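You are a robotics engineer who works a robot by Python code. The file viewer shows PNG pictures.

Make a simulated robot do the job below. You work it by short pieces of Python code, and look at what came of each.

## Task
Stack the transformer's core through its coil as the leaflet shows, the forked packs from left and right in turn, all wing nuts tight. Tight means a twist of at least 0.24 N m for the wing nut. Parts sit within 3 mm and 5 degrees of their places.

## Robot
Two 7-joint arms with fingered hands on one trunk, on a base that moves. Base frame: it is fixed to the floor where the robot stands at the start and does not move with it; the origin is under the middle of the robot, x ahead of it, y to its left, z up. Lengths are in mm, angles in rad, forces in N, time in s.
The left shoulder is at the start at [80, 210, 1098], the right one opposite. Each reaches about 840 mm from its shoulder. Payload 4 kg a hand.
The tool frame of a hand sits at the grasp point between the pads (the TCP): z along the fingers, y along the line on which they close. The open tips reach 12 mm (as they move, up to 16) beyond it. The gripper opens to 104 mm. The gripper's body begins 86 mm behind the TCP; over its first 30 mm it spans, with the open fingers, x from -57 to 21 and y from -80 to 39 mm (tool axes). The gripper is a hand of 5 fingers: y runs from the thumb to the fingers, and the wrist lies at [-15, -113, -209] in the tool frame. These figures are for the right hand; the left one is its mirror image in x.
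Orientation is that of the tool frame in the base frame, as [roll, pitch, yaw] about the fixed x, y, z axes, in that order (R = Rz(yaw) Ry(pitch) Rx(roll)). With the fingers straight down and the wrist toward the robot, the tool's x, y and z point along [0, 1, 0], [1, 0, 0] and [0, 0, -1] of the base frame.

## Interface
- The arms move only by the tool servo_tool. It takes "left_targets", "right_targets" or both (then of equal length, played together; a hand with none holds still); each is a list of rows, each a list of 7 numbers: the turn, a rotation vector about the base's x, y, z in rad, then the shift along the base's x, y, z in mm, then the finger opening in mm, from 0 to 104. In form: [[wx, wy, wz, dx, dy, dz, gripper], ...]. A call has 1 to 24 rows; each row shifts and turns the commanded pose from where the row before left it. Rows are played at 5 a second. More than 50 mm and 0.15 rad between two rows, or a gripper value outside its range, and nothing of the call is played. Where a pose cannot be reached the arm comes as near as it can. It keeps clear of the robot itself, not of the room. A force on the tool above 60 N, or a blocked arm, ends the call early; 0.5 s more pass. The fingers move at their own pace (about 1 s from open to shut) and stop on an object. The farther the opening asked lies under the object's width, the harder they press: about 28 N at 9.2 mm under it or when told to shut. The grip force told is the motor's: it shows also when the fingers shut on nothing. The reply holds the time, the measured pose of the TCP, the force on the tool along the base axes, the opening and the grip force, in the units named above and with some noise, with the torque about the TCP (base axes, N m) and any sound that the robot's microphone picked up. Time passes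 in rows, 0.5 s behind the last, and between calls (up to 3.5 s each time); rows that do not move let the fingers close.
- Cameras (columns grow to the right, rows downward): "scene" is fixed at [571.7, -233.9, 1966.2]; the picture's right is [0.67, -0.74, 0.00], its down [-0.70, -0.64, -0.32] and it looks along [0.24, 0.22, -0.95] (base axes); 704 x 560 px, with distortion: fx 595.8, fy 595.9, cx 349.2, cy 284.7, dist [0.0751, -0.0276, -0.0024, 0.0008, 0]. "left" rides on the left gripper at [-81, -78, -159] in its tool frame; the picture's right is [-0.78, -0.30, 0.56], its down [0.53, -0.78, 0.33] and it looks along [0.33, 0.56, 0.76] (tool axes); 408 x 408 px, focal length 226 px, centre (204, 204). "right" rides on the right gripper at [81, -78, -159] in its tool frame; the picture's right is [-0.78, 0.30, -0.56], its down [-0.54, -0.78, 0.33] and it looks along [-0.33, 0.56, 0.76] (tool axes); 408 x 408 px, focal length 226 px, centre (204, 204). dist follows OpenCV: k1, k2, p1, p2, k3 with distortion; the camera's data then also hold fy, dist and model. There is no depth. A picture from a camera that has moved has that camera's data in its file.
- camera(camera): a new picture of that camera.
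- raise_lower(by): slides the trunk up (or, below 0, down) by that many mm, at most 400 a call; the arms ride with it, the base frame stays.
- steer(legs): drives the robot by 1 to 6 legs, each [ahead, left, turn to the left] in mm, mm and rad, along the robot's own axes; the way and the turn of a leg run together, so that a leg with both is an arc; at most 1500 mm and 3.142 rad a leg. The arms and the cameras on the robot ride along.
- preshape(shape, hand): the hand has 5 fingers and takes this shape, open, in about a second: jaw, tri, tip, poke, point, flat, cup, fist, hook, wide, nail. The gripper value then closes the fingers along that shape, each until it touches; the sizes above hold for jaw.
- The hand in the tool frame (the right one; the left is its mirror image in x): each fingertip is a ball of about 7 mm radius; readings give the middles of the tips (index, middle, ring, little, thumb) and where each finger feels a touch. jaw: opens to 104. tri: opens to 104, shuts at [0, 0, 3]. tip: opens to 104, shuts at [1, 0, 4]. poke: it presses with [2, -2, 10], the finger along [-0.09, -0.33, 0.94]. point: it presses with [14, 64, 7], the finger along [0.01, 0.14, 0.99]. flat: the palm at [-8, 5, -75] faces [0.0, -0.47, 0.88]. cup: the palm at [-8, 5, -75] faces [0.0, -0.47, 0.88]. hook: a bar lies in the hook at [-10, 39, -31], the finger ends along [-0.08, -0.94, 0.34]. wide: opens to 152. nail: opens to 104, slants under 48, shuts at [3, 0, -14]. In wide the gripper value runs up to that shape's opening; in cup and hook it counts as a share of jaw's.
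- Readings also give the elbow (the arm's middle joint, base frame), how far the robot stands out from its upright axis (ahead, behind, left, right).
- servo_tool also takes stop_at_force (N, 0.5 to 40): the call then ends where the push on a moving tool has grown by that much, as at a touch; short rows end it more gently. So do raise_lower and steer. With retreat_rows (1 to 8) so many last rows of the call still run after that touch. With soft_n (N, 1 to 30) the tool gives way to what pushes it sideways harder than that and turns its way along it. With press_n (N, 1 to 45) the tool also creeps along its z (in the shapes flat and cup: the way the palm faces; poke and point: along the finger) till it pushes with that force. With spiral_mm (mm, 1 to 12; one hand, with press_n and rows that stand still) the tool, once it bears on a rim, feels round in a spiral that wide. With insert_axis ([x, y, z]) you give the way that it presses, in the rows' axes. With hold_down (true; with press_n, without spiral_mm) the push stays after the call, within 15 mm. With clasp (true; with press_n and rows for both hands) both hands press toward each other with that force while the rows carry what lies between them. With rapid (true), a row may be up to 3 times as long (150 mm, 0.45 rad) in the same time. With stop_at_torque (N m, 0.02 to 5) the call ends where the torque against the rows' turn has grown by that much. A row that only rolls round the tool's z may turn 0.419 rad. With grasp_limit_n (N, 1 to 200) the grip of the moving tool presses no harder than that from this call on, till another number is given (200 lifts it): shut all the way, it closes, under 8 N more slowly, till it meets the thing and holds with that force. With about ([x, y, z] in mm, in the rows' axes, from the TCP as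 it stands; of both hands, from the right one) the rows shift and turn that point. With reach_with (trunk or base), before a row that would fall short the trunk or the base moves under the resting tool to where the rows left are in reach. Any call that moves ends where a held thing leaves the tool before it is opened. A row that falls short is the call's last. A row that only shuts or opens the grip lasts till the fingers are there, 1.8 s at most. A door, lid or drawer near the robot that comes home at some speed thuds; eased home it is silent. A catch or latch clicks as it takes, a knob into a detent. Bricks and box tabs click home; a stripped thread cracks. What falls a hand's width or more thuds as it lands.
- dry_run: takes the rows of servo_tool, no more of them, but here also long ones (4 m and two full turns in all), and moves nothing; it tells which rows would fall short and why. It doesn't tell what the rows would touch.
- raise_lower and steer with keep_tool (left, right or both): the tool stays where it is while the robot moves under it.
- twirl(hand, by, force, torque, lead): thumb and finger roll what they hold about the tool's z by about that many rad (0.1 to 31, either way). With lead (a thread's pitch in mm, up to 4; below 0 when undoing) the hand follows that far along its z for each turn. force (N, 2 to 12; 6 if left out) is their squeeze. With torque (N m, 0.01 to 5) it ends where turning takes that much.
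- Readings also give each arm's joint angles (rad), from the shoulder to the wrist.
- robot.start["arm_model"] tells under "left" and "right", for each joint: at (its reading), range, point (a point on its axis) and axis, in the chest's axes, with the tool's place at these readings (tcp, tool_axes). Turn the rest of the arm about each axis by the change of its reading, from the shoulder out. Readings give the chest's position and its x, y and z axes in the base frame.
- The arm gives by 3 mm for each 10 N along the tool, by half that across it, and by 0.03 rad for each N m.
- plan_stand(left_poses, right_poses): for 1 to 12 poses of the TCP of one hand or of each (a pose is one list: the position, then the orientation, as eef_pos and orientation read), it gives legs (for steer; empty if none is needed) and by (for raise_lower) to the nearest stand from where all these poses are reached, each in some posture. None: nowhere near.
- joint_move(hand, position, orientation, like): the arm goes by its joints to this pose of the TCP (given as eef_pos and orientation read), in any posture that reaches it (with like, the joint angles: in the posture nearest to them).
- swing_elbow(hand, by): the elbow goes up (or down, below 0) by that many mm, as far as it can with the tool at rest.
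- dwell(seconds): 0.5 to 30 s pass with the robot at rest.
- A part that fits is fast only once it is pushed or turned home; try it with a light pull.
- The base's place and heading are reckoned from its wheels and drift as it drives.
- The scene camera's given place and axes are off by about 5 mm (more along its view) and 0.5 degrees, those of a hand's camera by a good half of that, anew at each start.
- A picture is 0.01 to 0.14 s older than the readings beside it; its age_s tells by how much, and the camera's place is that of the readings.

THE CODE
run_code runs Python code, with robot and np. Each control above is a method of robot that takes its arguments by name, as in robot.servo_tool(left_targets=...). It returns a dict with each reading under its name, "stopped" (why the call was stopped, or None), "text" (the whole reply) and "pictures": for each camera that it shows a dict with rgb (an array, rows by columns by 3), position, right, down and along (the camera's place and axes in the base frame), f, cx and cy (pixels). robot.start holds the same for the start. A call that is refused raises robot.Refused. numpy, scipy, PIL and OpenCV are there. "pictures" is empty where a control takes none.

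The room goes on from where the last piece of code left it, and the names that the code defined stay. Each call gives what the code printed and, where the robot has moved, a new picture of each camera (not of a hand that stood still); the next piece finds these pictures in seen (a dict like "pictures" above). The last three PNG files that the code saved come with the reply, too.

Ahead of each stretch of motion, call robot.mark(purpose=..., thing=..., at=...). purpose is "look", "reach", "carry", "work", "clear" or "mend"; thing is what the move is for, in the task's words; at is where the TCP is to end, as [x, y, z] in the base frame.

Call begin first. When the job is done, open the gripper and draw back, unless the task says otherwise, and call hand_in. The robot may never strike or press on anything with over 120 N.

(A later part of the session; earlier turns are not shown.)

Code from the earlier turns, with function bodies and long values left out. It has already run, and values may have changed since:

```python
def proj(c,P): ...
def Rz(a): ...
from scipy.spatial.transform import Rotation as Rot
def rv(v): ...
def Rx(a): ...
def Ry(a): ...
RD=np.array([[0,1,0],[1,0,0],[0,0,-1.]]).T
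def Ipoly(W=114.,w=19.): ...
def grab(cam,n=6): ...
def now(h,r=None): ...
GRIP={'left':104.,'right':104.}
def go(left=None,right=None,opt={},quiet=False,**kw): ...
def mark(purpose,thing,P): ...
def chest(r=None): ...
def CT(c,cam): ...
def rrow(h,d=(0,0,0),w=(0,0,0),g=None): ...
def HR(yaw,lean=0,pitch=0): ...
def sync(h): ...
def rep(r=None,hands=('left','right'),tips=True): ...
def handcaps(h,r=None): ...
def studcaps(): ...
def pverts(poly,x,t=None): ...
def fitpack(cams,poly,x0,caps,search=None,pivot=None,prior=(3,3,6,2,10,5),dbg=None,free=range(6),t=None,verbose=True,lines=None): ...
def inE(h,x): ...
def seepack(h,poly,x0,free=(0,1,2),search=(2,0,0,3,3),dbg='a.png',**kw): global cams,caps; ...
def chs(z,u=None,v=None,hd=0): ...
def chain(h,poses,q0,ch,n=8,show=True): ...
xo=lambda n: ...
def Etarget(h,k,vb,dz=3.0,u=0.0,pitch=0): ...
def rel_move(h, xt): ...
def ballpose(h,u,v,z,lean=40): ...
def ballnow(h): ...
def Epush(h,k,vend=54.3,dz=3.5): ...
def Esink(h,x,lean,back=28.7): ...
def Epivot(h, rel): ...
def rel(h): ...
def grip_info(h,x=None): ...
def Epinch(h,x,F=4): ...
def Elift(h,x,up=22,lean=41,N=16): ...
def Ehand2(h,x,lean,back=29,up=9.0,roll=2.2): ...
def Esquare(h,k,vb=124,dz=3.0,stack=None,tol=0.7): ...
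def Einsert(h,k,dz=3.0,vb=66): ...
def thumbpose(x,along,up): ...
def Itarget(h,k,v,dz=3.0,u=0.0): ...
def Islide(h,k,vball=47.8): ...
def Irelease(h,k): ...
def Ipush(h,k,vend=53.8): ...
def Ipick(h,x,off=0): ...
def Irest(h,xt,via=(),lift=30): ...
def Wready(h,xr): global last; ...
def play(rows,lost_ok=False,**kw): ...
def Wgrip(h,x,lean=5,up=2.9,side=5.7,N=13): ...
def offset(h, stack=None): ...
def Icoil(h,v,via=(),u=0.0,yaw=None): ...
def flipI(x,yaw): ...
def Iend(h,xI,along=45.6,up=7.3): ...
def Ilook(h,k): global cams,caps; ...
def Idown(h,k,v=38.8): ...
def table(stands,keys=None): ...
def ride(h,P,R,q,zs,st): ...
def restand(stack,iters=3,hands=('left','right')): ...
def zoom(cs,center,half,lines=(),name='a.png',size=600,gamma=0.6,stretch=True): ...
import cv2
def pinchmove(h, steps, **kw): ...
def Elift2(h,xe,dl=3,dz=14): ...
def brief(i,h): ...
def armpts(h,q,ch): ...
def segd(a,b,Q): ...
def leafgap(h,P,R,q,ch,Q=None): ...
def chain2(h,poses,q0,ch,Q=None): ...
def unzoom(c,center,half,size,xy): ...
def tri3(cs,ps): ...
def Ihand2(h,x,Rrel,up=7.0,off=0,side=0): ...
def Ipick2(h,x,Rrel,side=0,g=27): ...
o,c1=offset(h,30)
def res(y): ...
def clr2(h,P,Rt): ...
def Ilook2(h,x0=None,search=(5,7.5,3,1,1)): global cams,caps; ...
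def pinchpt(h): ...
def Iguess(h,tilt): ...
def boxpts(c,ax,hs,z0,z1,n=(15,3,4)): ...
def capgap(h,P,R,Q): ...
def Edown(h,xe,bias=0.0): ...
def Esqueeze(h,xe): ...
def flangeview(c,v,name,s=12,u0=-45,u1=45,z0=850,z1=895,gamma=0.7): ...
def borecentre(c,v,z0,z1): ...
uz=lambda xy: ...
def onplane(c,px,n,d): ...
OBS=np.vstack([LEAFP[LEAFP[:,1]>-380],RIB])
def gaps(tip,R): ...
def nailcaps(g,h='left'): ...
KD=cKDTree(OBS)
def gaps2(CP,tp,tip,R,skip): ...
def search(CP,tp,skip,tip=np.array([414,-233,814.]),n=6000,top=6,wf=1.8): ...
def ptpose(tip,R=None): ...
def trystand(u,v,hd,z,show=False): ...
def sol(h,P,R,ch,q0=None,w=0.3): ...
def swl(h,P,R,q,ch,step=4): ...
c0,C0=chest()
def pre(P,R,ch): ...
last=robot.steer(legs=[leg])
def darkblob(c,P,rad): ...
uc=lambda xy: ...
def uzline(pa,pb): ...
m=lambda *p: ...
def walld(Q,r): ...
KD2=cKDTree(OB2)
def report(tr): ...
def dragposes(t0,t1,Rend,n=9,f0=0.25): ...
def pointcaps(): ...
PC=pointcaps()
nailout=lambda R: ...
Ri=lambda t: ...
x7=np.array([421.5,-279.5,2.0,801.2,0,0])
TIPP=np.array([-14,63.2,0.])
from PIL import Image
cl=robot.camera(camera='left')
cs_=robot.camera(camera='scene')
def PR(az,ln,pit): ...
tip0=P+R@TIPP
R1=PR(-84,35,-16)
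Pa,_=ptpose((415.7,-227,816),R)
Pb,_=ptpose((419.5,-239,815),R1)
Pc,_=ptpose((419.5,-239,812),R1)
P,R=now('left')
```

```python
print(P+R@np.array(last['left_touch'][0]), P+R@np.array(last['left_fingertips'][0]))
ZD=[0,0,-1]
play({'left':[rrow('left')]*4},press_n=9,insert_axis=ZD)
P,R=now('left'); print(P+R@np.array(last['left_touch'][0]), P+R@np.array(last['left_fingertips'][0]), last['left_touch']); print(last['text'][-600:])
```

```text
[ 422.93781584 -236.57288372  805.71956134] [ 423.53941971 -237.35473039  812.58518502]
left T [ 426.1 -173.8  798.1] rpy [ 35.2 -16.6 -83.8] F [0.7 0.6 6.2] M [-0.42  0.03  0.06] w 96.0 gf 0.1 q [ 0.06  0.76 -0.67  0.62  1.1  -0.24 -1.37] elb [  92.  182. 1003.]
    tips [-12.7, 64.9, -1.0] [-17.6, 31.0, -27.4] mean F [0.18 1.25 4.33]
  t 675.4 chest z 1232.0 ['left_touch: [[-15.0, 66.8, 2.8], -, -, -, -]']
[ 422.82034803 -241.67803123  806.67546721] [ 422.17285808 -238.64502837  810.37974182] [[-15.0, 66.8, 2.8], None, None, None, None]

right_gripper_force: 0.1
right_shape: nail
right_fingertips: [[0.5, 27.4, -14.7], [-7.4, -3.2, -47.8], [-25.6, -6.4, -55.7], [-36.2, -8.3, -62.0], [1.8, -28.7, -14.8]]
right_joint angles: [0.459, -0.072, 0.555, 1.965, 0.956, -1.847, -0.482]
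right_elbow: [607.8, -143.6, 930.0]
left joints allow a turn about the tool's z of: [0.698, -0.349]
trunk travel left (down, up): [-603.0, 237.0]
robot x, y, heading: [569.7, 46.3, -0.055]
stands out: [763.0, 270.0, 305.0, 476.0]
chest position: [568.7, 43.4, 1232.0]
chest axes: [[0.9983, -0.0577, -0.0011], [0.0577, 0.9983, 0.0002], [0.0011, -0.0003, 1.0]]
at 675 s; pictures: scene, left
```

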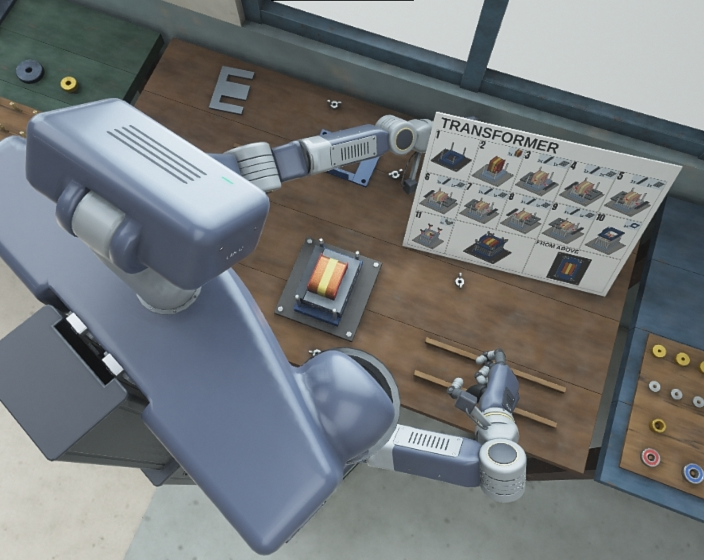

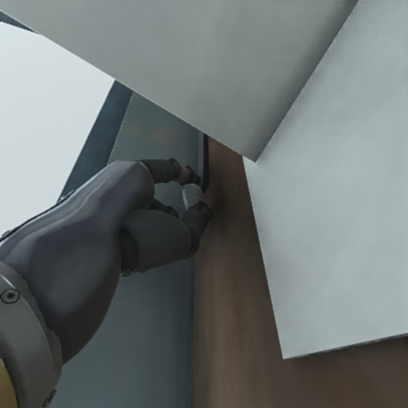

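```python
res=[]
tip=np.array([421.5,-238.5,810.0])
for az in range(-100,-54,5):
  for ln in range(10,46,3):
    for pit in range(-40,-14,2):
        R_=PR(az,ln,pit); w,l,f=gaps2(PC,TIPP,tip,R_,25); Q=(PC[:,:3]-TIPP)@R_.T+tip; o=float((KD2.query(Q)[0]-PC[:,3]).min())
        if w>9 and l>10 and f>1 and o>8: res.append((nailout(R_),az,ln,pit,w,l,f,o))
res.sort()
for r in res[:30]: print(np.round(r,1))
print(len(PC)); print(OBS.shape)
```

```text
[  1.9 -70.   16.  -30.   13.7  32.6   1.4  29.2]
[  1.9 -65.   16.  -30.   20.8  17.6   1.4  26. ]
[  2.  -65.   10.  -28.   10.9  22.3   2.7  37.5]
[  2.1 -65.   13.  -28.   15.6  17.8   3.5  35.3]
[  2.3 -70.   16.  -28.   13.2  29.    3.5  36.5]
[  2.3 -65.   16.  -28.   20.3  14.4   3.5  33.7]
[  2.3 -65.   10.  -26.   10.   19.2   5.3  45. ]
[  2.4 -75.   19.  -28.    9.8  39.7   2.7  34.3]
[  2.4 -70.   19.  -28.   16.7  24.9   2.7  33.4]
[  2.4 -65.   19.  -28.   23.7  12.1   2.7  32.3]
[  2.4 -75.   22.  -28.   13.3  36.9   1.8  33.9]
[  2.4 -70.   22.  -28.   20.2  21.6   1.8  30.9]
[  2.4 -65.   22.  -28.   27.1  10.1   1.8  30.5]
[  2.5 -65.   13.  -26.   14.6  14.8   6.1  42.9]
[  2.6 -70.   16.  -26.   12.4  25.7   5.7  43.9]
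[  2.6 -65.   16.  -26.   19.3  11.6   5.7  41.5]
[  2.7 -65.   10.  -24.    9.   15.9   7.8  52.5]
[  2.7 -75.   19.  -26.    9.5  38.4   4.8  39.2]
[  2.7 -70.   19.  -26.   16.3  21.6   4.8  40.9]
[  2.8 -75.   22.  -26.   13.   34.3   3.9  41.1]
[  2.8 -70.   22.  -26.   19.7  18.5   3.9  38.5]
[  2.8 -65.   13.  -24.   13.6  12.    8.6  50.6]
[  2.8 -80.   25.  -26.    9.8  41.7   2.9  27.8]
[  2.8 -75.   25.  -26.   16.5  30.8   2.9  37.2]
[  2.8 -70.   25.  -26.   23.2  16.4   2.9  36.1]
[  2.9 -80.   28.  -26.   13.4  38.7   1.8  30. ]
[  2.9 -75.   28.  -26.   20.1  28.    1.8  33.9]
[  2.9 -70.   28.  -26.   26.8  15.1   1.8  33.5]
[  2.9 -70.   16.  -24.   11.6  22.1   7.8  51.3]
[  3.  -75.   19.  -24.    9.2  34.6   6.9  44.3]
95
(1039, 3)
at 675 s; pictures: none, as the robot has not moved
```

```python
q0=np.array(last['left_joint angles']); ch=chs(1231,-253,84,-25)
R2=PR(-71,18,-26); print(nailout(R2))
tr=[now('left'),ptpose((421,-238.5,815),PR(-78,27,-21)),ptpose((421,-238.5,810),R2),ptpose((419,-200,810),R2),ptpose((410,-150,810),R2),ptpose((395,-80,810),R2),ptpose((385,-20,810),R2),ptpose((381,20,810),R2)]
report(tr)
chain2('left',tr,q0,ch,None)
```

```text
2.6539260861833105
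[ 422. -238.  808.] [16. 33.  7.] 38
[ 421. -238.  815.] [15. 27. 12.] 49
[ 421. -238.  810.] [14. 26.  5.] 42
[ 419. -200.  810.] [16. 47.  5.] 31
[ 410. -150.  810.] [25. 74.  5.] 32
[395. -80. 810.] [ 40. 112.   5.] 5
[385. -20. 810.] [ 50. 163.   5.] -14
[381.  20. 810.] [ 54. 200.   5.] -12
[ 426. -174.  798.] [ 0.78  0.41 -0.61  1.13  0.83 -0.46 -1.35] err 0 mg 1.09 elb [ 62. 156. 948.] wr [301. -27. 938.] leaf (104, 40)
[ 420. -176.  798.] [ 0.77  0.41 -0.58  1.13  0.9  -0.49 -1.26] err 0 mg 1.09 elb [ 61. 155. 948.] wr [304. -22. 938.] leaf (110, 29)
[ 414. -179.  786.] [ 0.77  0.39 -0.55  1.08  1.08 -0.46 -1.29] err 0 mg 1.04 elb [ 57. 154. 946.] wr [305. -14. 920.] leaf (121, 28)
[ 412. -140.  786.] [ 0.88  0.33 -0.54  1.15  1.12 -0.55 -1.4 ] err 0 mg 0.99 elb [ 38. 165. 940.] wr [303.  24. 920.] leaf (151, 49)
[403. -90. 786.] [ 1.02  0.24 -0.5   1.24  1.14 -0.69 -1.52] err 0 mg 0.85 elb [  9. 171. 934.] wr [294.  74. 920.] leaf (192, 87)
[388. -20. 786.] [ 1.19  0.15 -0.41  1.33  1.17 -0.91 -1.66] err 0 mg 0.68 elb [-21. 170. 930.] wr [279. 144. 920.] leaf (252, 146)
[378.  40. 786.] [ 1.32  0.12 -0.33  1.35  1.18 -1.09 -1.77] err 0 mg 0.55 elb [-30. 167. 930.] wr [269. 204. 920.] leaf (298, 185)
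[374.  80. 786.] [ 1.39  0.14 -0.28  1.33  1.19 -1.21 -1.83] err 0 mg 0.47 elb [-27. 170. 930.] wr [265. 244. 920.] leaf (322, 207)
at 675 s; pictures: none, as the robot has not moved
```

```python
ch=chest(); print(ch)
tr=[now('left'),ptpose((421,-238.5,815),PR(-78,27,-21)),ptpose((421,-238.5,810),R2),ptpose((419,-200,810),R2),ptpose((410,-150,810),R2),ptpose((400,-100,810),PR(-76,14,-25)),ptpose((390,-40,810),PR(-85,8,-23)),ptpose((381,20,810),PR(-90,4,-22))]
report(tr); print([round(nailout(R_),1) for _,R_ in tr])
chain2('left',tr,q0,ch,None)
```

```text
(array([-253.88640736,   85.78374587, 1232.        ]), array([[ 0.90769884,  0.41954141,  0.00091353],
       [-0.41954141,  0.90769884, -0.00068225],
       [-0.0011    ,  0.0002    ,  1.        ]]))
[ 422. -238.  808.] [16. 33.  7.] 38
[ 421. -238.  815.] [15. 27. 12.] 49
[ 421. -238.  810.] [14. 26.  5.] 42
[ 419. -200.  810.] [16. 47.  5.] 31
[ 410. -150.  810.] [25. 74.  5.] 32
[ 400. -100.  810.] [22. 99.  7.] 23
[390. -40. 810.] [ 11. 146.   9.] 19
[381.  20. 810.] [  9. 200.   8.] 17
[np.float64(4.5), np.float64(3.7), np.float64(2.7), np.float64(2.7), np.float64(2.7), np.float64(2.7), np.float64(2.7), np.float64(2.7)]
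[ 426. -174.  798.] [ 0.07  0.75 -0.67  0.65  1.08 -0.25 -1.35] err 0 mg 0.61 elb [  92.  181. 1000.] wr [301. -27. 938.] leaf (104, 40)
[ 420. -176.  798.] [ 0.07  0.75 -0.63  0.65  1.17 -0.28 -1.31] err 0 mg 0.61 elb [ 90. 181. 999.] wr [304. -22. 938.] leaf (110, 29)
[ 414. -179.  786.] [ 0.04  0.73 -0.53  0.58  1.46 -0.28 -1.51] err 0 mg 0.55 elb [ 84. 175. 995.] wr [305. -14. 920.] leaf (122, 28)
[ 412. -140.  786.] [ 0.17  0.64 -0.56  0.73  1.36 -0.35 -1.44] err 0 mg 0.7 elb [ 70. 205. 980.] wr [303.  24. 920.] leaf (151, 49)
[403. -90. 786.] [ 0.34  0.53 -0.58  0.91  1.28 -0.45 -1.43] err 0 mg 0.87 elb [ 43. 235. 963.] wr [294.  74. 920.] leaf (192, 87)
[399. -40. 786.] [ 0.48  0.53 -0.56  0.91  1.37 -0.73 -1.57] err 0 mg 0.88 elb [ 44. 255. 964.] wr [318. 136. 926.] leaf (255, 150)
[399.  20. 787.] [ 0.58  0.69 -0.55  0.71  1.46 -1.09 -1.72] err 0 mg 0.68 elb [ 80. 273. 988.] wr [368. 204. 936.] leaf (328, 193)
[395.  79. 787.] [ 0.64  0.8  -0.55  0.53  1.49 -1.31 -1.84] err 0 mg 0.49 elb [ 104.  290. 1010.] wr [395. 263. 939.] leaf (376, 212)
at 675 s; pictures: none, as the robot has not moved
```

```python
sync('left')
Pm,Rm=ptpose((420,-238.5,815),PR(-78,27,-21)); Pc,_=ptpose((419,-238.5,813.5),R2)
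mark('mend','straight pack (last one, behind the leaflet)',Pc)
go(left=[(Pm,Rm,104),(Pc,R2,104)],vmax=8,wmax=0.06,opt=dict(stop_at_force=6))
def tipinfo():
    P,R=now('left'); t=last['left_touch']; c=np.array(last['left_fingertips'][0])
    print('tip',(P+R@c).round(1),'touch',None if t[0] is None else ((P+R@np.array(t[0])).round(1),(np.array(t[0])-c).round(1)),'others',t[1:])
tipinfo()
```

```text
track err left [ 0.6  1.  -3.1] [ 0.15  0.1  -0.14]
left T [ 413.1 -177.7  786.6] rpy [ 17.9 -25.8 -71.1] F [1.7 0.4 4.5] M [-0.22  0.01  0.06] w 96.0 gf 0.0 q [ 0.03  0.73 -0.52  0.57  1.44 -0.28 -1.5 ] elb [ 84. 180. 992.]
    tips [-14.0, 62.2, -0.5] [-17.6, 31.0, -27.4] mean F 
  t 677.5 chest z 1230.9 ['left_touch: [[-14.7, 60.6, 4.1], -, -, -, -]']
tip [ 419.  -236.6  810.2] touch (array([ 419.9, -236.9,  805.4]), array([-0.7, -1.6,  4.6])) others [None, None, None, None]
at 677 s; pictures: scene, left
```

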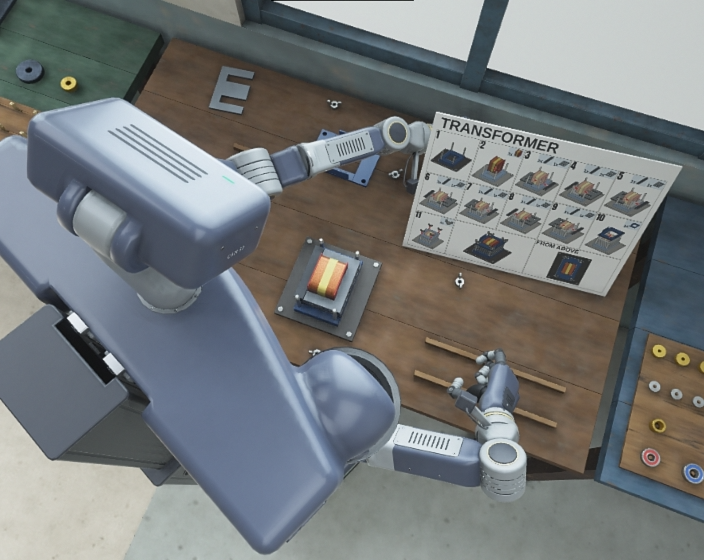

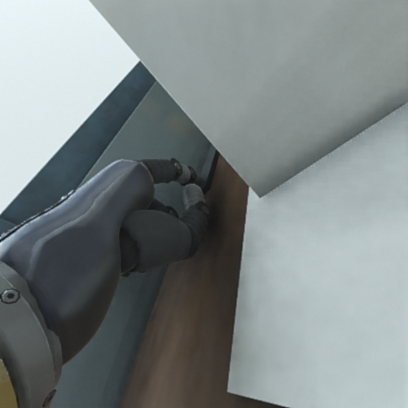

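```python
c0=CT(grab('left',6))
mark('work','straight pack: slide it out from behind the leaflet',now('left')[0]+np.array([0,10,0]))
play({'left':[rrow('left')]*2+[rrow('left',(-0.1,2,0))]*5},press_n=8,insert_axis=ZD)
tipinfo()
c1=CT(grab('left',6))
x7b=x7.copy()
zoom([c0,c1],(421,-250,805),55,lines=[(pverts(Ipoly(),x7).reshape(-1,3),'red')],name='a.png',size=700)
```

```text
Traceback (most recent call last):
  File "code306", line 1, in <module>
    c0=CT(grab('left',6))
TypeError: CT() missing 1 required positional argument: 'cam'
at 677 s; pictures: none, as the robot has not moved
```

```python
c0=CT(grab('left',6),'left')
mark('work','straight pack: slide it out from behind the leaflet',now('left')[0]+np.array([0,10,0]))
play({'left':[rrow('left')]*2+[rrow('left',(-0.1,2,0))]*5},press_n=8,insert_axis=ZD)
tipinfo()
c1=CT(grab('left',6),'left')
zoom([c0,c1],(421,-250,805),55,lines=[(np.array(pverts(Ipoly(),x7)).reshape(-1,3),'red')],name='a.png',size=700)
```

```text
left T [ 412.6 -170.3  785.2] rpy [ 17.9 -26.2 -71.3] F [-0.3 -1.9  8.9] M [-0.38  0.01 -0.02] w 0.0 gf 0.1 q [ 0.04  0.71 -0.51  0.59  1.47 -0.3  -1.55] elb [ 78. 183. 988.]
    tips [-13.9, 63.7, -0.4] [-18.1, 31.3, -27.4] mean F 
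  t 679.4 chest z 1230.0 ['left_touch: [[-16.3, 62.0, 2.8], -, -, -, [-18.7, 5.2, -19.6]]']
tip [ 418.9 -230.4  809.8] touch (array([ 417.7, -230.9,  805.6]), array([-2.4, -1.7,  3.2])) others [None, None, None, [-18.7, 5.2, -19.6]]
at 679 s; pictures: scene, left, a.png
```

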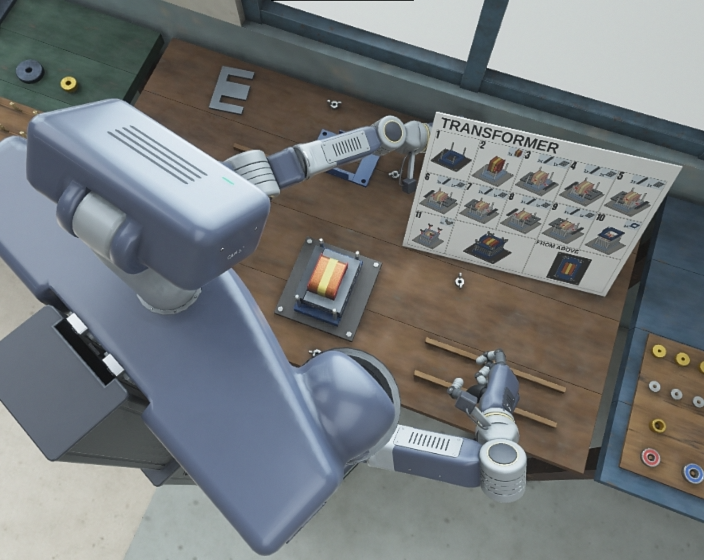

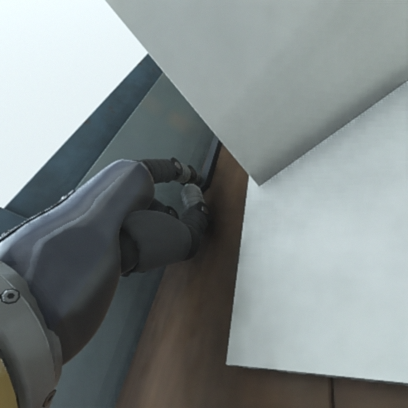

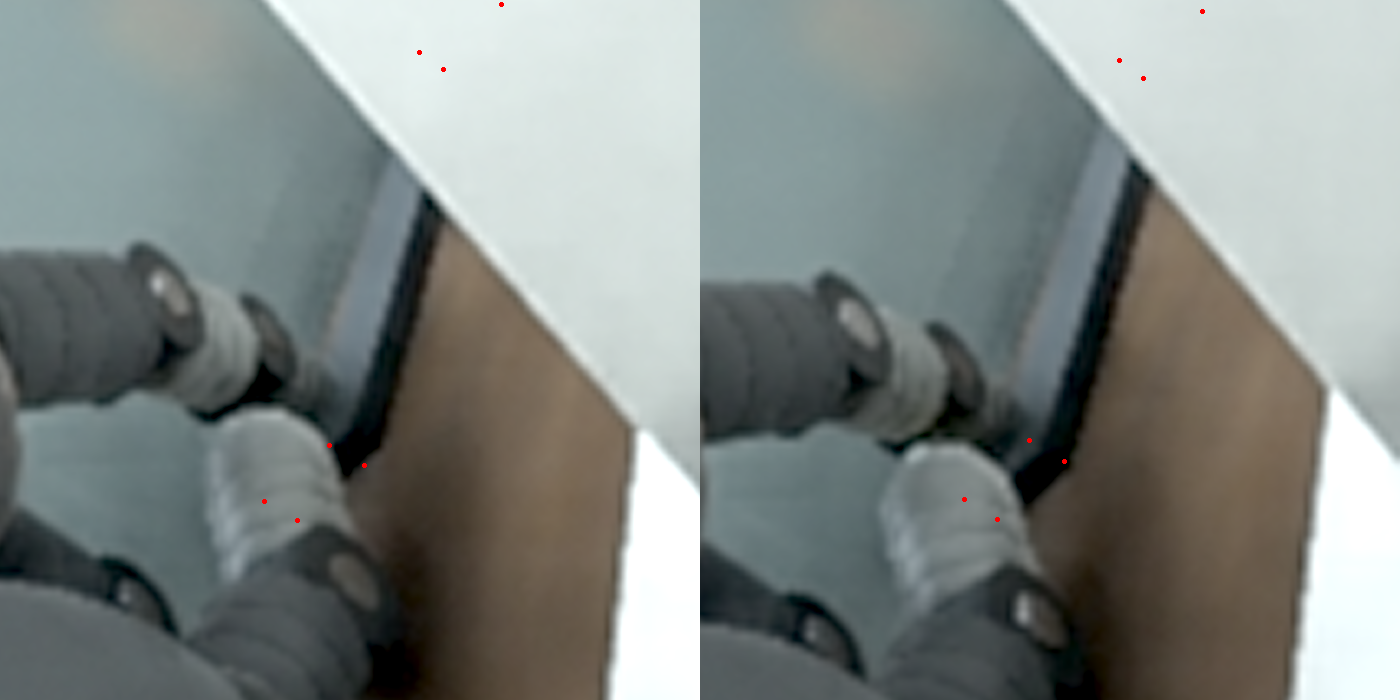

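```python
def orth2(cs,u0,u1,v0,v1,z,s=6,name='a.png',gamma=0.6):
    ims=[]
    for c in cs:
        U,V=np.meshgrid(np.arange(u1,u0,-1/s),np.arange(v1,v0,-1/s),indexing='ij')
        p=proj(c,np.stack([U,V,np.full_like(U,z)],-1).reshape(-1,3)).reshape(U.shape+(2,)).astype(np.float32)
        im=cv2.remap(np.asarray(c['rgb'],np.float32),p[...,0],p[...,1],cv2.INTER_CUBIC)
        im=(255*np.clip(im/200,0,1)**gamma).astype(np.uint8).copy()
        for v in range(int(np.ceil(v0/10))*10,int(v1),10): cv2.line(im,(int((v1-v)*s),0),(int((v1-v)*s),12),(255,0,0),1); cv2.putText(im,str(v),(int((v1-v)*s)-15,24),0,0.35,(255,255,0),1)
        for u in range(int(np.ceil(u0/10))*10,int(u1),10): cv2.line(im,(0,int((u1-u)*s)),(12,int((u1-u)*s)),(255,0,0),1); cv2.putText(im,str(u),(14,int((u1-u)*s)+4),0,0.35,(255,255,0),1)
        ims.append(im)
    Image.fromarray(np.vstack(ims)).save(name)
orth2([c0,c1],385,445,-300,-170,801.2,s=8)
orth2([c0,c1],300,360,-170,-60,801.2,s=8,name='b.png')
```

```text
at 679 s; pictures: a.png, b.png
```

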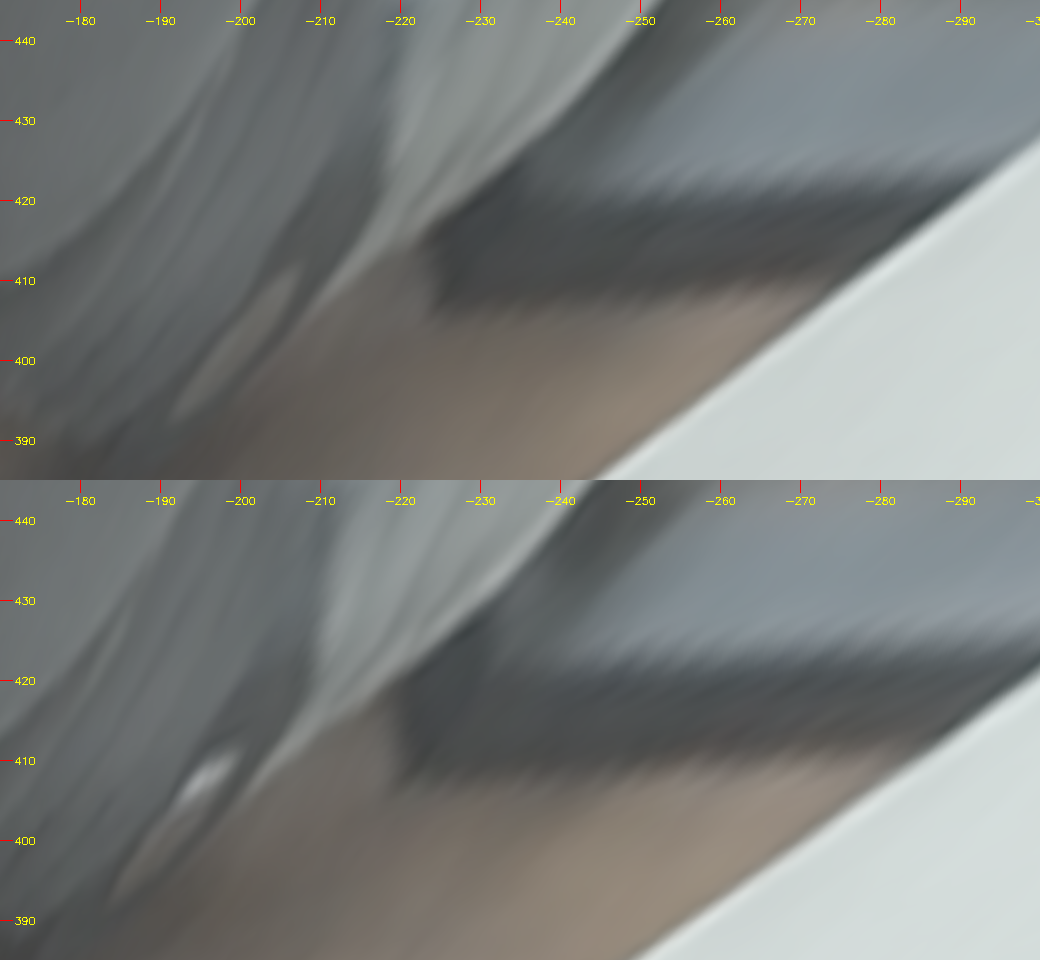

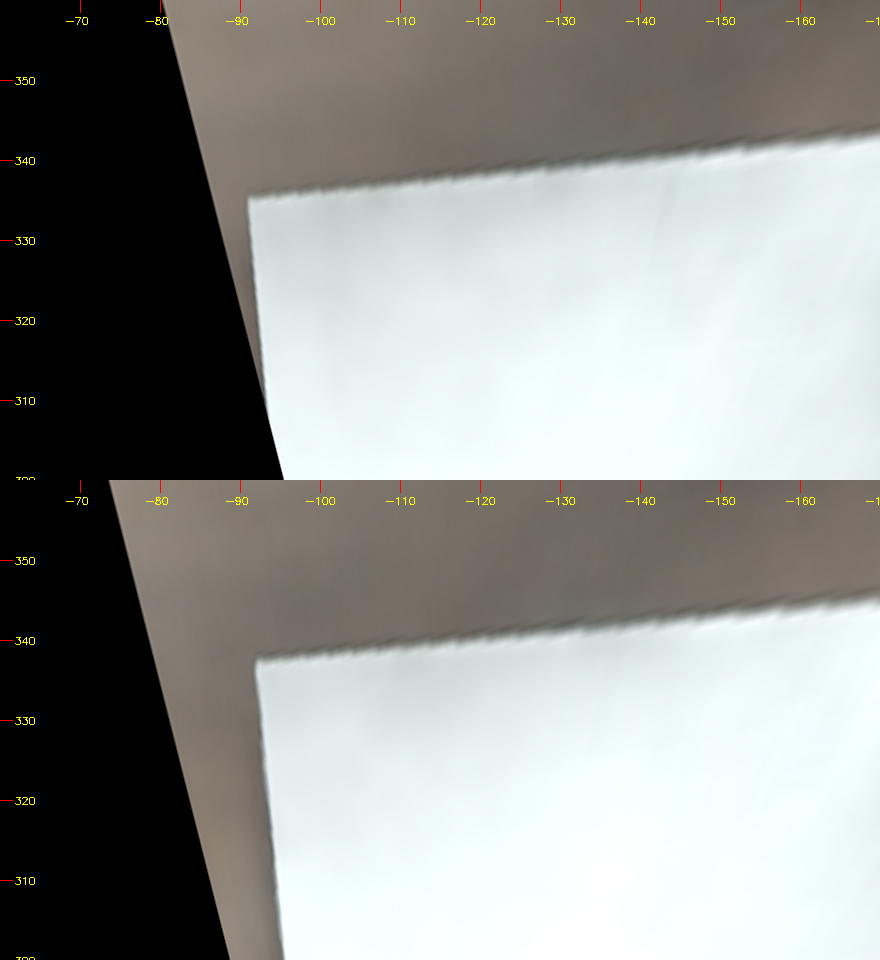

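```python
sync('left'); z0=(now('left')[0]+now('left')[1]@TIPP)[2]; print(z0)
R3=PR(-71,18,-24.5)
W=[ptpose((418,-205,z0),R3)+(104,),ptpose((411,-155,z0),R3)+(104,)]
mark('work','straight pack: slide it out from behind the leaflet',W[-1][0])
go(left=W,vmax=6,wmax=0.03,opt=dict(press_n=7,insert_axis=ZD))
tipinfo(); c1=CT(grab('left',6),'left')
orth2([c1],370,445,-290,-110,801.2,s=6)
```

```text
809.1951564546829
left T [403.  -95.7 788.7] rpy [ 18.3 -24.6 -71.5] F [-0.8 -2.5  7. ] M [-0.43 -0.05  0.02] w 96.2 gf 0.1 q [ 0.3   0.55 -0.58  0.89  1.2  -0.44 -1.35] elb [ 49. 238. 964.]
    tips [-14.3, 62.7, -0.7] [-16.9, 30.7, -26.8] mean F 
  t 682.8 chest z 1229.9 ['left_touch: [[-15.1, 59.8, 4.7], -, -, -, -]']
tip [ 408.5 -155.6  811.3] touch (array([ 409.2, -155. ,  805.3]), array([-0.8, -2.9,  5.4])) others [None, None, None, None]
at 683 s; pictures: scene, left, a.png
```

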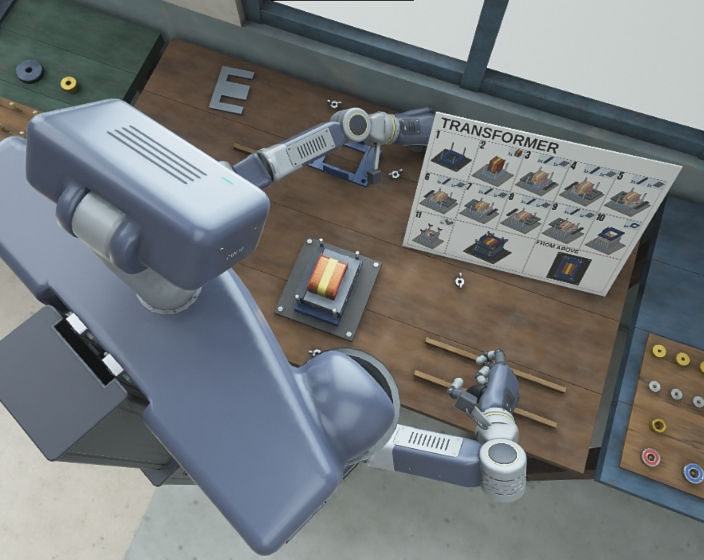

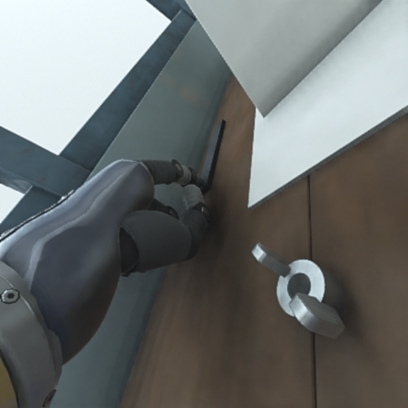

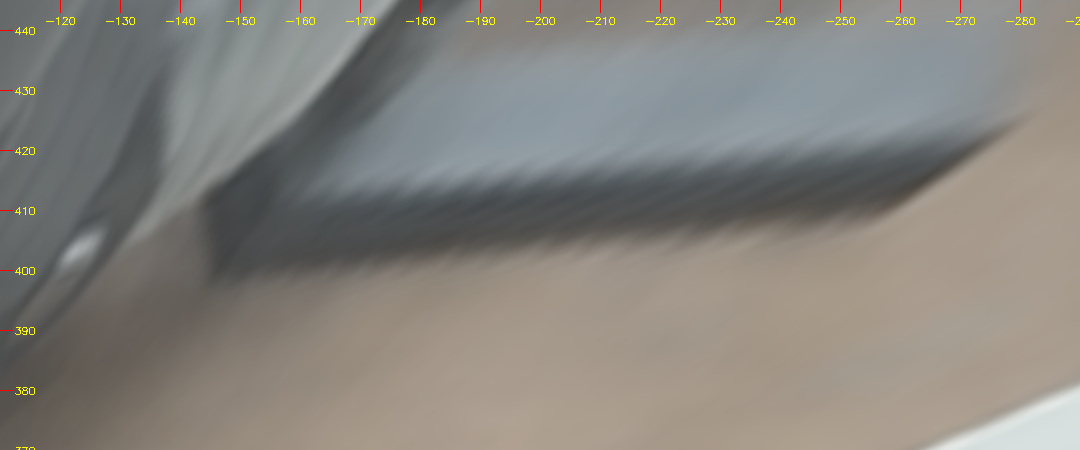

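```python
cn2=c1
z0=810.5; ch=chest(); q0=np.array(last['left_joint angles'])
tr=[now('left'),ptpose((399,-100,z0),PR(-76,14,-24)),ptpose((389,-40,z0),PR(-85,8,-23)),ptpose((381,10,z0),PR(-90,4,-22)),ptpose((378,40,z0),PR(-92,3,-22)),ptpose((378,55,z0),PR(-92,3,-22))]
report(tr); chain2('left',tr,q0,ch,None)
```

```text
[ 409. -156.  811.] [25. 71.  8.] 35
[ 399. -100.  810.] [23. 99.  9.] 25
[389. -40. 810.] [ 12. 146.   9.] 18
[381.  10. 810.] [  9. 191.   9.] 18
[378.  40. 810.] [  8. 219.   9.] 7
[378.  55. 810.] [  8. 234.   9.] -7
[403. -96. 789.] [ 0.32  0.54 -0.58  0.92  1.19 -0.46 -1.34] err 0 mg 0.89 elb [ 47. 232. 962.] wr [295.  66. 926.] leaf (183, 80)
[398. -39. 788.] [ 0.48  0.53 -0.56  0.94  1.32 -0.74 -1.52] err 0 mg 0.9 elb [ 44. 254. 962.] wr [317. 134. 931.] leaf (252, 148)
[398.  20. 788.] [ 0.58  0.68 -0.53  0.73  1.44 -1.09 -1.71] err 0 mg 0.7 elb [ 78. 272. 984.] wr [367. 204. 936.] leaf (327, 192)
[395.  69. 788.] [ 0.62  0.8  -0.54  0.54  1.48 -1.3  -1.82] err 0 mg 0.51 elb [ 104.  285. 1007.] wr [395. 253. 940.] leaf (368, 208)
[394.  98. 788.] [ 0.65  0.86 -0.53  0.43  1.49 -1.39 -1.9 ] err 0 mg 0.4 elb [ 115.  293. 1019.] wr [404. 282. 940.] leaf (388, 222)
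[394. 113. 788.] [ 0.67  0.86 -0.53  0.42  1.48 -1.41 -1.92] err 0 mg 0.38 elb [ 115.  298. 1021.] wr [404. 297. 940.] leaf (398, 231)
at 683 s; pictures: none, as the robot has not moved
```

```python
for tv,tu in ((-100,399),(-40,388),(20,380),(50,377),(70,376),(90,375)):
    tip=np.array([tu,tv,810.5]); res=[]
    for az in range(-100,1,10):
      for ln in range(-16,20,4):
        for pit in (-26,-23,-20,-17):
            R_=PR(az,ln,pit)
            if nailout(R_)>2.9: continue
            w,l,f=gaps2(PC,TIPP,tip,R_,25); Q=(PC[:,:3]-TIPP)@R_.T+tip; o=float((KD2.query(Q)[0]-PC[:,3]).min())
            if f>6: res.append((min(w,l,o),az,ln,pit,w,l,f,o))
    res.sort(reverse=True); print(tv)
    for r in res[:5]: print('  ',np.round(r,0))
```

```text
-100
   [ 27. -50.   0. -20.  36.  82.  10.  27.]
   [ 24. -50.   0. -23.  38.  87.   6.  24.]
   [ 24. -60.   8. -23.  35.  98.   9.  24.]
   [ 24. -60.   4. -23.  29.  98.   8.  24.]
   [ 24. -60.   0. -23.  24.  98.   6.  25.]
-40
   [ 16. -90.  16. -26.  20. 145.   6.  16.]
   [ 14. -90.  12. -26.  14. 145.   6.  20.]
   [ 13. -80.   4. -23.  13. 145.   8.  14.]
   [ 10. -80.   8. -23.  19. 145.   9.  10.]
   [  9. -40.   0. -20.  62. 109.  10.   9.]
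20
   [ 14. -90.   8. -23.  15. 200.   9.  14.]
   [ 10. -90.  12. -26.  22. 200.   6.  10.]
   [ 10. -90.   4. -23.  10. 200.   8.  16.]
   [ 10. -80.   0. -20.  15. 200.  10.  10.]
   [  8. -80.   0. -23.  16. 200.   6.   8.]
50
   [  2. -80.   8. -23.  30. 229.   9.   2.]
   [   2. -100.    8.  -23.    2.  229.    9.    2.]
   [   1. -100.   12.  -26.    9.  229.    6.    1.]
   [  0. -80.  12. -26.  37. 229.   6.   0.]
   [  0. -90.  16. -26.  31. 229.   6.   0.]
70
   [  4. -80.  16. -26.  45. 248.   6.   4.]
   [  2. -70.   8. -23.  44. 248.   9.   2.]
   [  2. -70.   4. -23.  38. 248.   8.   2.]
   [  1. -70.   0. -20.  31. 248.  10.   1.]
   [  0. -80.   8. -23.  31. 248.   9.   0.]
90
   [  7. -60.   4. -23.  53. 263.   8.   7.]
   [  6. -60.   8. -23.  59. 261.   9.   6.]
   [  5. -50.   0. -20.  60. 261.  10.   5.]
   [  5. -50.   0. -23.  62. 262.   6.   5.]
   [  5. -60.   0. -20.  46. 264.  10.   5.]
at 683 s; pictures: none, as the robot has not moved
```

```python
sync('left'); z0=(now('left')[0]+now('left')[1]@TIPP)[2]
W=[ptpose((400,-100,z0),PR(-77,14,-24))+(104,),ptpose((390,-40,z0),PR(-87,11,-23.5))+(104,),ptpose((379,18,z0),PR(-90,7,-22.5))+(104,)]
report([w[:2] for w in W])
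mark('work','straight pack: slide it out from behind the leaflet',W[-1][0])
go(left=W,vmax=8,wmax=0.03,opt=dict(press_n=7,insert_axis=ZD))
tipinfo(); c1=CT(grab('left',6),'left'); cS=CT(grab('scene',4),'scene')
orth2([c1,cS],340,430,-120,60,801.2,s=5)
```

```text
[ 400. -100.  811.] [21. 99.  9.] 26
[390. -40. 811.] [ 13. 146.  10.] 19
[379.  18. 811.] [ 15. 198.  10.] 14
left T [393.2  77.8 788.4] rpy [  7.  -22.6 -89.8] F [ 0.5 -1.7  7.3] M [-0.44  0.1   0.04] w 96.2 gf 0.1 q [ 0.65  0.74 -0.5   0.62  1.44 -1.28 -1.84] elb [ 88. 293. 996.]
    tips [-14.3, 61.3, 0.2] [-16.9, 30.7, -26.8] mean F 
  t 688.0 chest z 1231.0 ['left_touch: [[-15.2, 60.2, 3.6], -, -, -, -]']
tip [379.2  20.4 810.2] touch (array([378.7,  20.1, 806.6]), array([-0.9, -1.1,  3.4])) others [None, None, None, None]
at 688 s; pictures: scene, left, a.png
```

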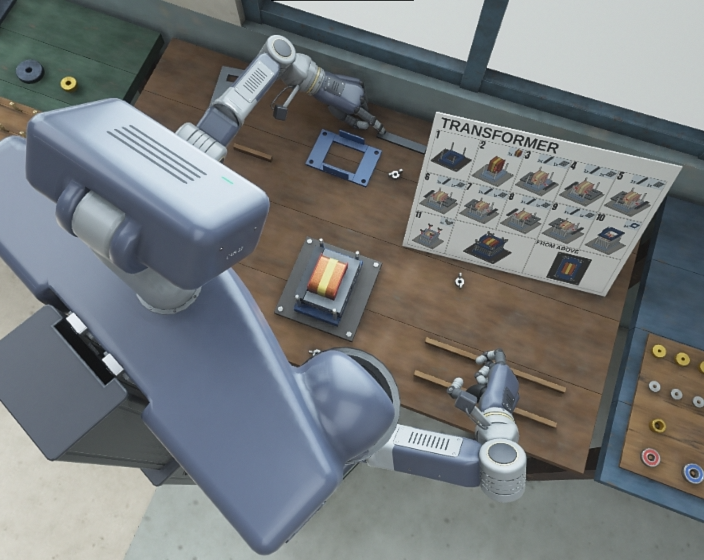

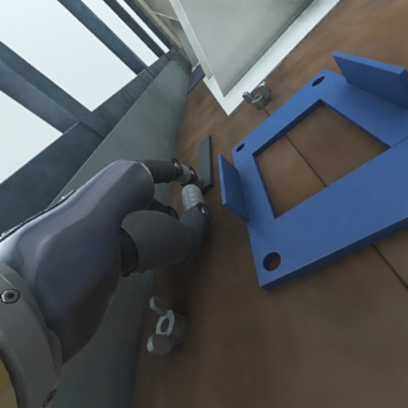

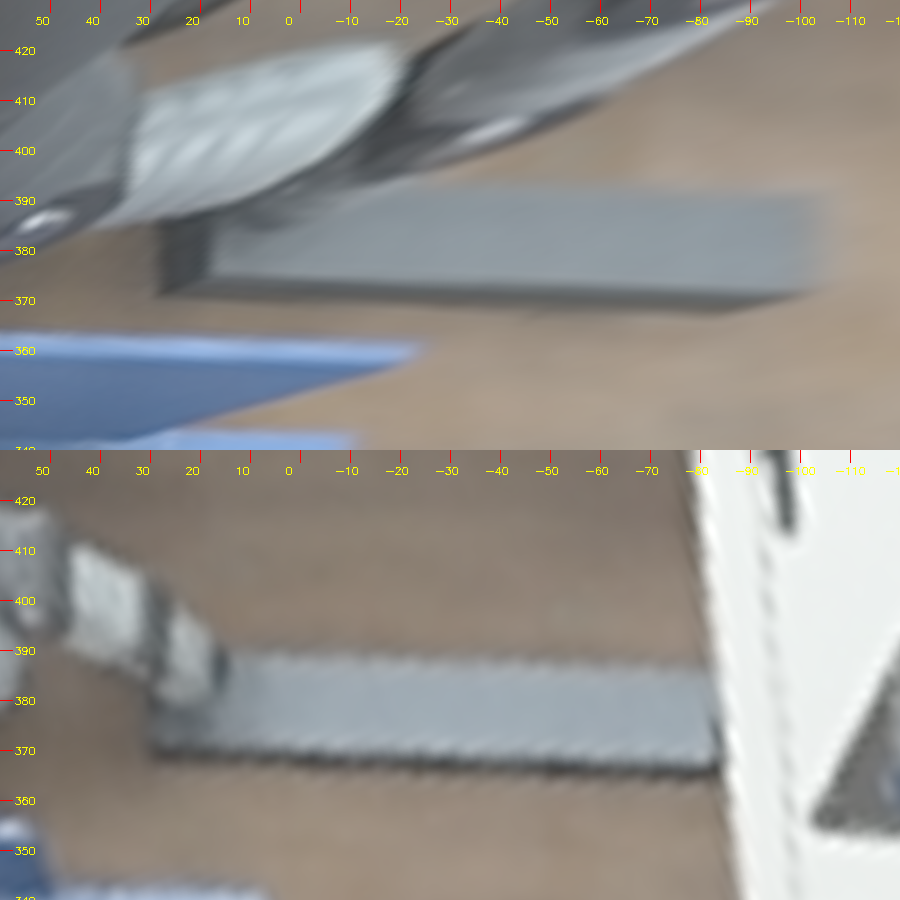

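```python
caps=handcaps('left')+handcaps('right')+studcaps()
x7=fitpack([c1,cS],Ipoly(),np.array([378,-27,-1.5,801.2,0,0]),caps,search=(2,0,0,3,3),free=(0,1,2),dbg='a.png'); print(x7)
def nailcaps(h,g):
    s=1 if h=='left' else -1; r=dict(last); d=g/2+7
    z=-14.7 if g<48 else -14.7+(g-48)/56*16
    r[h+'_fingertips']=[[-0.5*s,d,z],[7.4*s,-3.2,-47.8],[25.6*s,-6.4,-55.7],[36.2*s,-8.3,-62.0],[-1.8*s,-d-1,z]]
    P,R=now(h); o=[]
    for (a,ra),(b,rb) in handcaps(h,r):
        for t in np.linspace(0,1,5): o.append(np.r_[R.T@(a+(b-a)*t-P),ra+(rb-ra)*t])
    return np.array(o)
def rep2(tr,C):
    for P,R in tr:
        Q=C[:,:3]@R.T+P; r=C[:,3]
        print(np.round(P),'wall',round(walld(Q,r).min()),'leaf',round((KD.query(Q)[0]-r).min()),'floor',round((Q[:,2]-r).min()-801),'obs',round((KD2.query(Q)[0]-r).min()))
N27=nailcaps('left',27); N104=nailcaps('left',104)
for ln in (0,-6,-10,-14):
    P,R=Ihand2('left',x7,HR(0,ln)); print(ln,R[:,2].round(2)); rep2([(P,R),(P+[0,0,25],R)],N27)
```

```text
fit [375.07 -27.44  -2.33 801.2    0.     0.  ] n [17, 90] rms 0.36 sd [0.2 0.7 0.4]
[375.0736006  -27.43980568  -2.32910777 801.2          0.           0.        ]
0 [ 0.  0. -1.]
[376. -25. 794.] wall 23 leaf 15 floor 0 obs 20
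[376. -25. 819.] wall 23 leaf 3 floor 25 obs 28
-6 [-0.   -0.1  -0.99]
[376. -27. 794.] wall 23 leaf 14 floor 0 obs 20
[376. -27. 819.] wall 23 leaf 1 floor 25 obs 28
-10 [-0.01 -0.17 -0.98]
[376. -28. 794.] wall 22 leaf 16 floor 0 obs 19
[376. -28. 819.] wall 22 leaf 6 floor 25 obs 29
-14 [-0.01 -0.24 -0.97]
[376. -29. 794.] wall 22 leaf 22 floor -1 obs 19
[376. -29. 819.] wall 22 leaf 14 floor 24 obs 29
at 688 s; pictures: a.png
```

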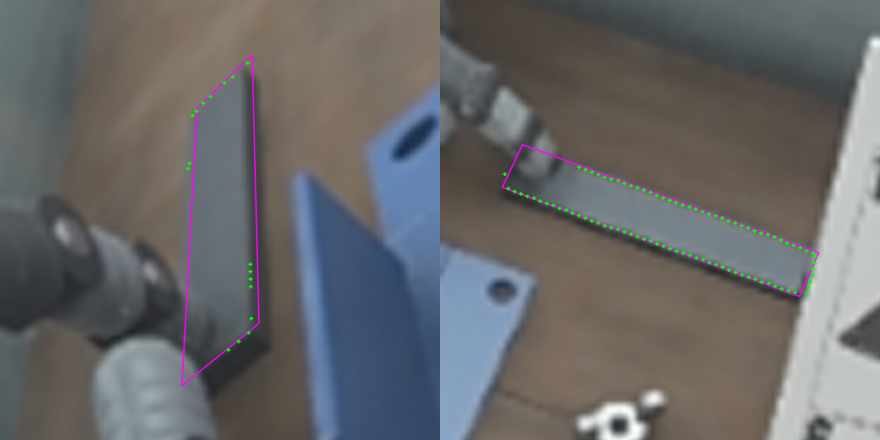

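```python
ch=chest(); q0=np.array(last['left_joint angles'])
chA=(np.array([-325,108,1278.]),np.eye(3))
for ln in (0,-12,-18):
    Pp,Rp=Ihand2('left',x7,HR(0,ln))
    print('lean',ln)
    q=chain2('left',[now('left'),(np.array([375,70,850.]),HR(-50,0)),(Pp+[0,50,20],Rp),(Pp,Rp)],q0,ch)
    Pc,Rc=Ihand2('left',np.array([0,-13,-90,887.8,0,0]),HR(0,ln))
    q=chain2('left',[(Pp+[-150,80,120],Rp),(np.array([100,30,930.]),Rz(-0.8)@Rp),(Pc,Rc)],q,chA)
```

```text
lean 0
[393.  78. 788.] [ 0.66  0.73 -0.5   0.63  1.43 -1.29 -1.84] err 0 mg 0.6 elb [ 88. 289. 995.] wr [382. 263. 938.] leaf (375, 210)
[375.  70. 850.] [ 0.7   0.59 -0.68  1.34  0.66 -1.22 -0.47] err 0 mg 0.79 elb [ 53. 290. 972.] wr [ 314.  167. 1059.] leaf (265, 155)
[376.  25. 814.] [ 0.37  0.52 -0.66  1.3  -0.09 -1.21  0.71] err 0 mg 0.8 elb [ 43. 240. 961.] wr [ 263.   45. 1023.] leaf (144, 26)
[376. -25. 794.] [ 0.22  0.6  -0.67  1.13 -0.11 -1.16  0.86] err 0 mg 0.85 elb [ 62. 216. 972.] wr [ 263.   -5. 1003.] leaf (95, 15)
[226.  55. 914.] [-0.12  0.7  -0.78  1.3   0.   -1.37  0.84] err 0 mg 0.64 elb [ -61.  305. 1037.] wr [ 113.   75. 1123.] leaf (251, 128)
[100.  30. 930.] [ 0.13  0.48 -0.94  1.72  0.36 -1.33  0.09] err 0 mg 0.68 elb [-118.  345. 1005.] wr [  36.  125. 1139.] leaf (341, 87)
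[  2. -14. 880.] [ 0.15  0.44 -1.1   1.63  0.74 -1.26 -0.57] err 0 mg 0.75 elb [-127.  348. 1001.] wr [  17.  100. 1090.] leaf (320, 155)
lean -12
[393.  78. 788.] [ 0.66  0.73 -0.5   0.63  1.43 -1.29 -1.84] err 0 mg 0.6 elb [ 88. 289. 995.] wr [382. 263. 938.] leaf (375, 210)
[375.  70. 850.] [ 0.7   0.59 -0.68  1.34  0.66 -1.22 -0.47] err 0 mg 0.79 elb [ 53. 290. 972.] wr [ 314.  167. 1059.] leaf (265, 155)
[376.  22. 814.] [ 0.44  0.44 -0.6   1.35  0.06 -1.07  0.64] err 0 mg 0.94 elb [ 21. 250. 952.] wr [ 264.   85. 1015.] leaf (184, 55)
[376. -28. 794.] [ 0.31  0.51 -0.62  1.2   0.01 -1.01  0.81] err 0 mg 1.0 elb [ 40. 232. 960.] wr [264.  35. 995.] leaf (135, 19)
[226.  52. 914.] [-0.02  0.61 -0.75  1.38  0.11 -1.22  0.83] err 0 mg 0.79 elb [ -81.  323. 1023.] wr [ 115.  115. 1115.] leaf (277, 137)
[100.  30. 930.] [ 0.19  0.49 -0.88  1.66  0.61 -1.3   0.03] err 0 mg 0.71 elb [-119.  353. 1005.] wr [  68.  153. 1132.] leaf (338, 88)
[ -1. -14. 880.] [ 0.09  0.52 -1.02  1.48  0.97 -1.32 -0.57] err 0 mg 0.69 elb [-105.  342. 1010.] wr [  58.  100. 1082.] leaf (290, 140)
lean -18
[393.  78. 788.] [ 0.66  0.73 -0.5   0.63  1.43 -1.29 -1.84] err 0 mg 0.6 elb [ 88. 289. 995.] wr [382. 263. 938.] leaf (375, 210)
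[375.  70. 850.] [ 0.7   0.59 -0.68  1.34  0.66 -1.22 -0.47] err 0 mg 0.79 elb [ 53. 290. 972.] wr [ 314.  167. 1059.] leaf (265, 155)
[375.  20. 814.] [ 0.48  0.41 -0.57  1.36  0.16 -1.    0.59] err 0 mg 1.01 elb [ 11. 253. 948.] wr [ 265.  104. 1008.] leaf (203, 73)
[375. -30. 794.] [ 0.34  0.47 -0.59  1.22  0.09 -0.93  0.76] err 0 mg 1.08 elb [ 29. 237. 955.] wr [265.  54. 988.] leaf (155, 31)
[225.  50. 914.] [ 0.03  0.57 -0.74  1.4   0.18 -1.14  0.82] err 0 mg 0.86 elb [ -93.  330. 1016.] wr [ 115.  134. 1108.] leaf (289, 139)
[100.  30. 930.] [ 0.22  0.49 -0.86  1.61  0.73 -1.29 -0.  ] err 0 mg 0.72 elb [-119.  356. 1006.] wr [  83.  167. 1124.] leaf (338, 88)
[ -2. -14. 880.] [ 0.06  0.55 -0.98  1.4   1.07 -1.35 -0.57] err 0 mg 0.66 elb [ -96.  339. 1015.] wr [  77.  100. 1075.] leaf (276, 133)
at 688 s; pictures: none, as the robot has not moved
```

```python
RL7=HR(0,-16); Pp,Rp=Ihand2('left',x7,RL7)
P0,R0=now('left')
A=(P0+[0,0,14],R0); B=(np.array([378,68,846.]),PR(-68,2,-8))
def interp(a,b,n=4):
    w=Rot.from_matrix(b[1]@a[1].T).as_rotvec(); return [(a[0]+(b[0]-a[0])*t,rv(w*t)@a[1]) for t in np.linspace(0,1,n+1)[1:]]
rep2([A]+interp(A,B),PC); print('open nail'); rep2([B],N104)
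C=(np.array([374,30,840.]),HR(-15,-14)); D=(Pp+[0,4,22],Rp)
print('closing'); rep2(interp(B,C),nailcaps('left',80)); rep2(interp(C,D),nailcaps('left',40)); rep2([(Pp+[0,0,10],Rp),(Pp,Rp)],N27)
```

```text
[393.  78. 802.] wall 15 leaf 200 floor 17 obs 19
[389.  75. 813.] wall 16 leaf 196 floor 25 obs 23
[386.  73. 824.] wall 18 leaf 194 floor 32 obs 30
[382.  70. 835.] wall 23 leaf 192 floor 39 obs 39
[378.  68. 846.] wall 29 leaf 188 floor 46 obs 49
open nail
[378.  68. 846.] wall 29 leaf 187 floor 28 obs 14
closing
[377.  58. 844.] wall 23 leaf 174 floor 35 obs 9
[376.  49. 843.] wall 19 leaf 143 floor 35 obs 7
[375.  40. 842.] wall 12 leaf 115 floor 36 obs 8
[374.  30. 840.] wall 4 leaf 88 floor 37 obs 12
[374.  16. 834.] wall 19 leaf 70 floor 40 obs 21
[375.   2. 828.] wall 18 leaf 54 floor 34 obs 29
[375. -11. 822.] wall 18 leaf 38 floor 28 obs 25
[376. -25. 816.] wall 17 leaf 23 floor 21 obs 26
[376. -29. 804.] wall 22 leaf 23 floor 9 obs 22
[376. -29. 794.] wall 22 leaf 26 floor -1 obs 18
at 688 s; pictures: none, as the robot has not moved
```

```python
sync('left'); P0,R0=now('left')
B=(np.array([377,66,858.]),PR(-66,2,-8))
mark('reach','straight pack',Pp)
go(left=[(P0+[0,0,14],R0,104),B+(104,)],vmax=20,wmax=0.12,rnd=6,quiet=True)
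last=robot.preshape(shape='nail',hand='left'); GRIP['left']=104; sync('left'); rep(hands=['left'])
C=(np.array([370,30,850.]),HR(-20,-13))
go(left=[C+(27,),(Pp+[0,3,20],Rp,27)],vmax=18,wmax=0.13,rnd=15,opt=dict(stop_at_force=6))
x7=seepack('left',Ipoly(),x7,search=(2,0,0,3,3)); print(inE('left',x7))
```

```text
left T [377.4  69.7 852.5] rpy [  2.1  -6.7 -66.1] F [ 0.1 -0.6  1.1] M [-0.02  0.04  0.02] w 99.6 gf 0.1 q [ 0.72  0.6  -0.64  1.26  0.9  -1.21 -0.88] elb [ 50. 298. 974.]
    tips [0.6, 58.1, 1.5] [-1.1, -55.6, 3.3] mean F 
  t 690.8 chest z 1230.6 []
  track err left [-0.1 -0.2  0.3] [ 0.07 -0.09 -0.28]
left T [375.4 -26.3 813.9] rpy [-15.9  -0.1  -2.6] F [ 0.2 -0.8  1. ] M [-0.01  0.01 -0.01] w 26.2 gf 0.1 q [ 0.31  0.5  -0.57  1.26  0.05 -1.01  0.77] elb [ 33. 237. 953.]
    tips [-2.3, 21.6, -13.2] [-2.8, -21.5, -15.7] mean F 
  t 695.6 chest z 1230.1 []
fit [374.58 -26.45  -1.67 801.2    0.     0.  ] n [50] rms 0.16 sd [0.2 2.6 0.3]
  diff [-0.5  1.   0.7  0.   0.   0. ]
[[22.4, 1.2, 26.1], [-20.7, 2.1, 28.5]]
at 696 s; pictures: scene, left, a.png
```

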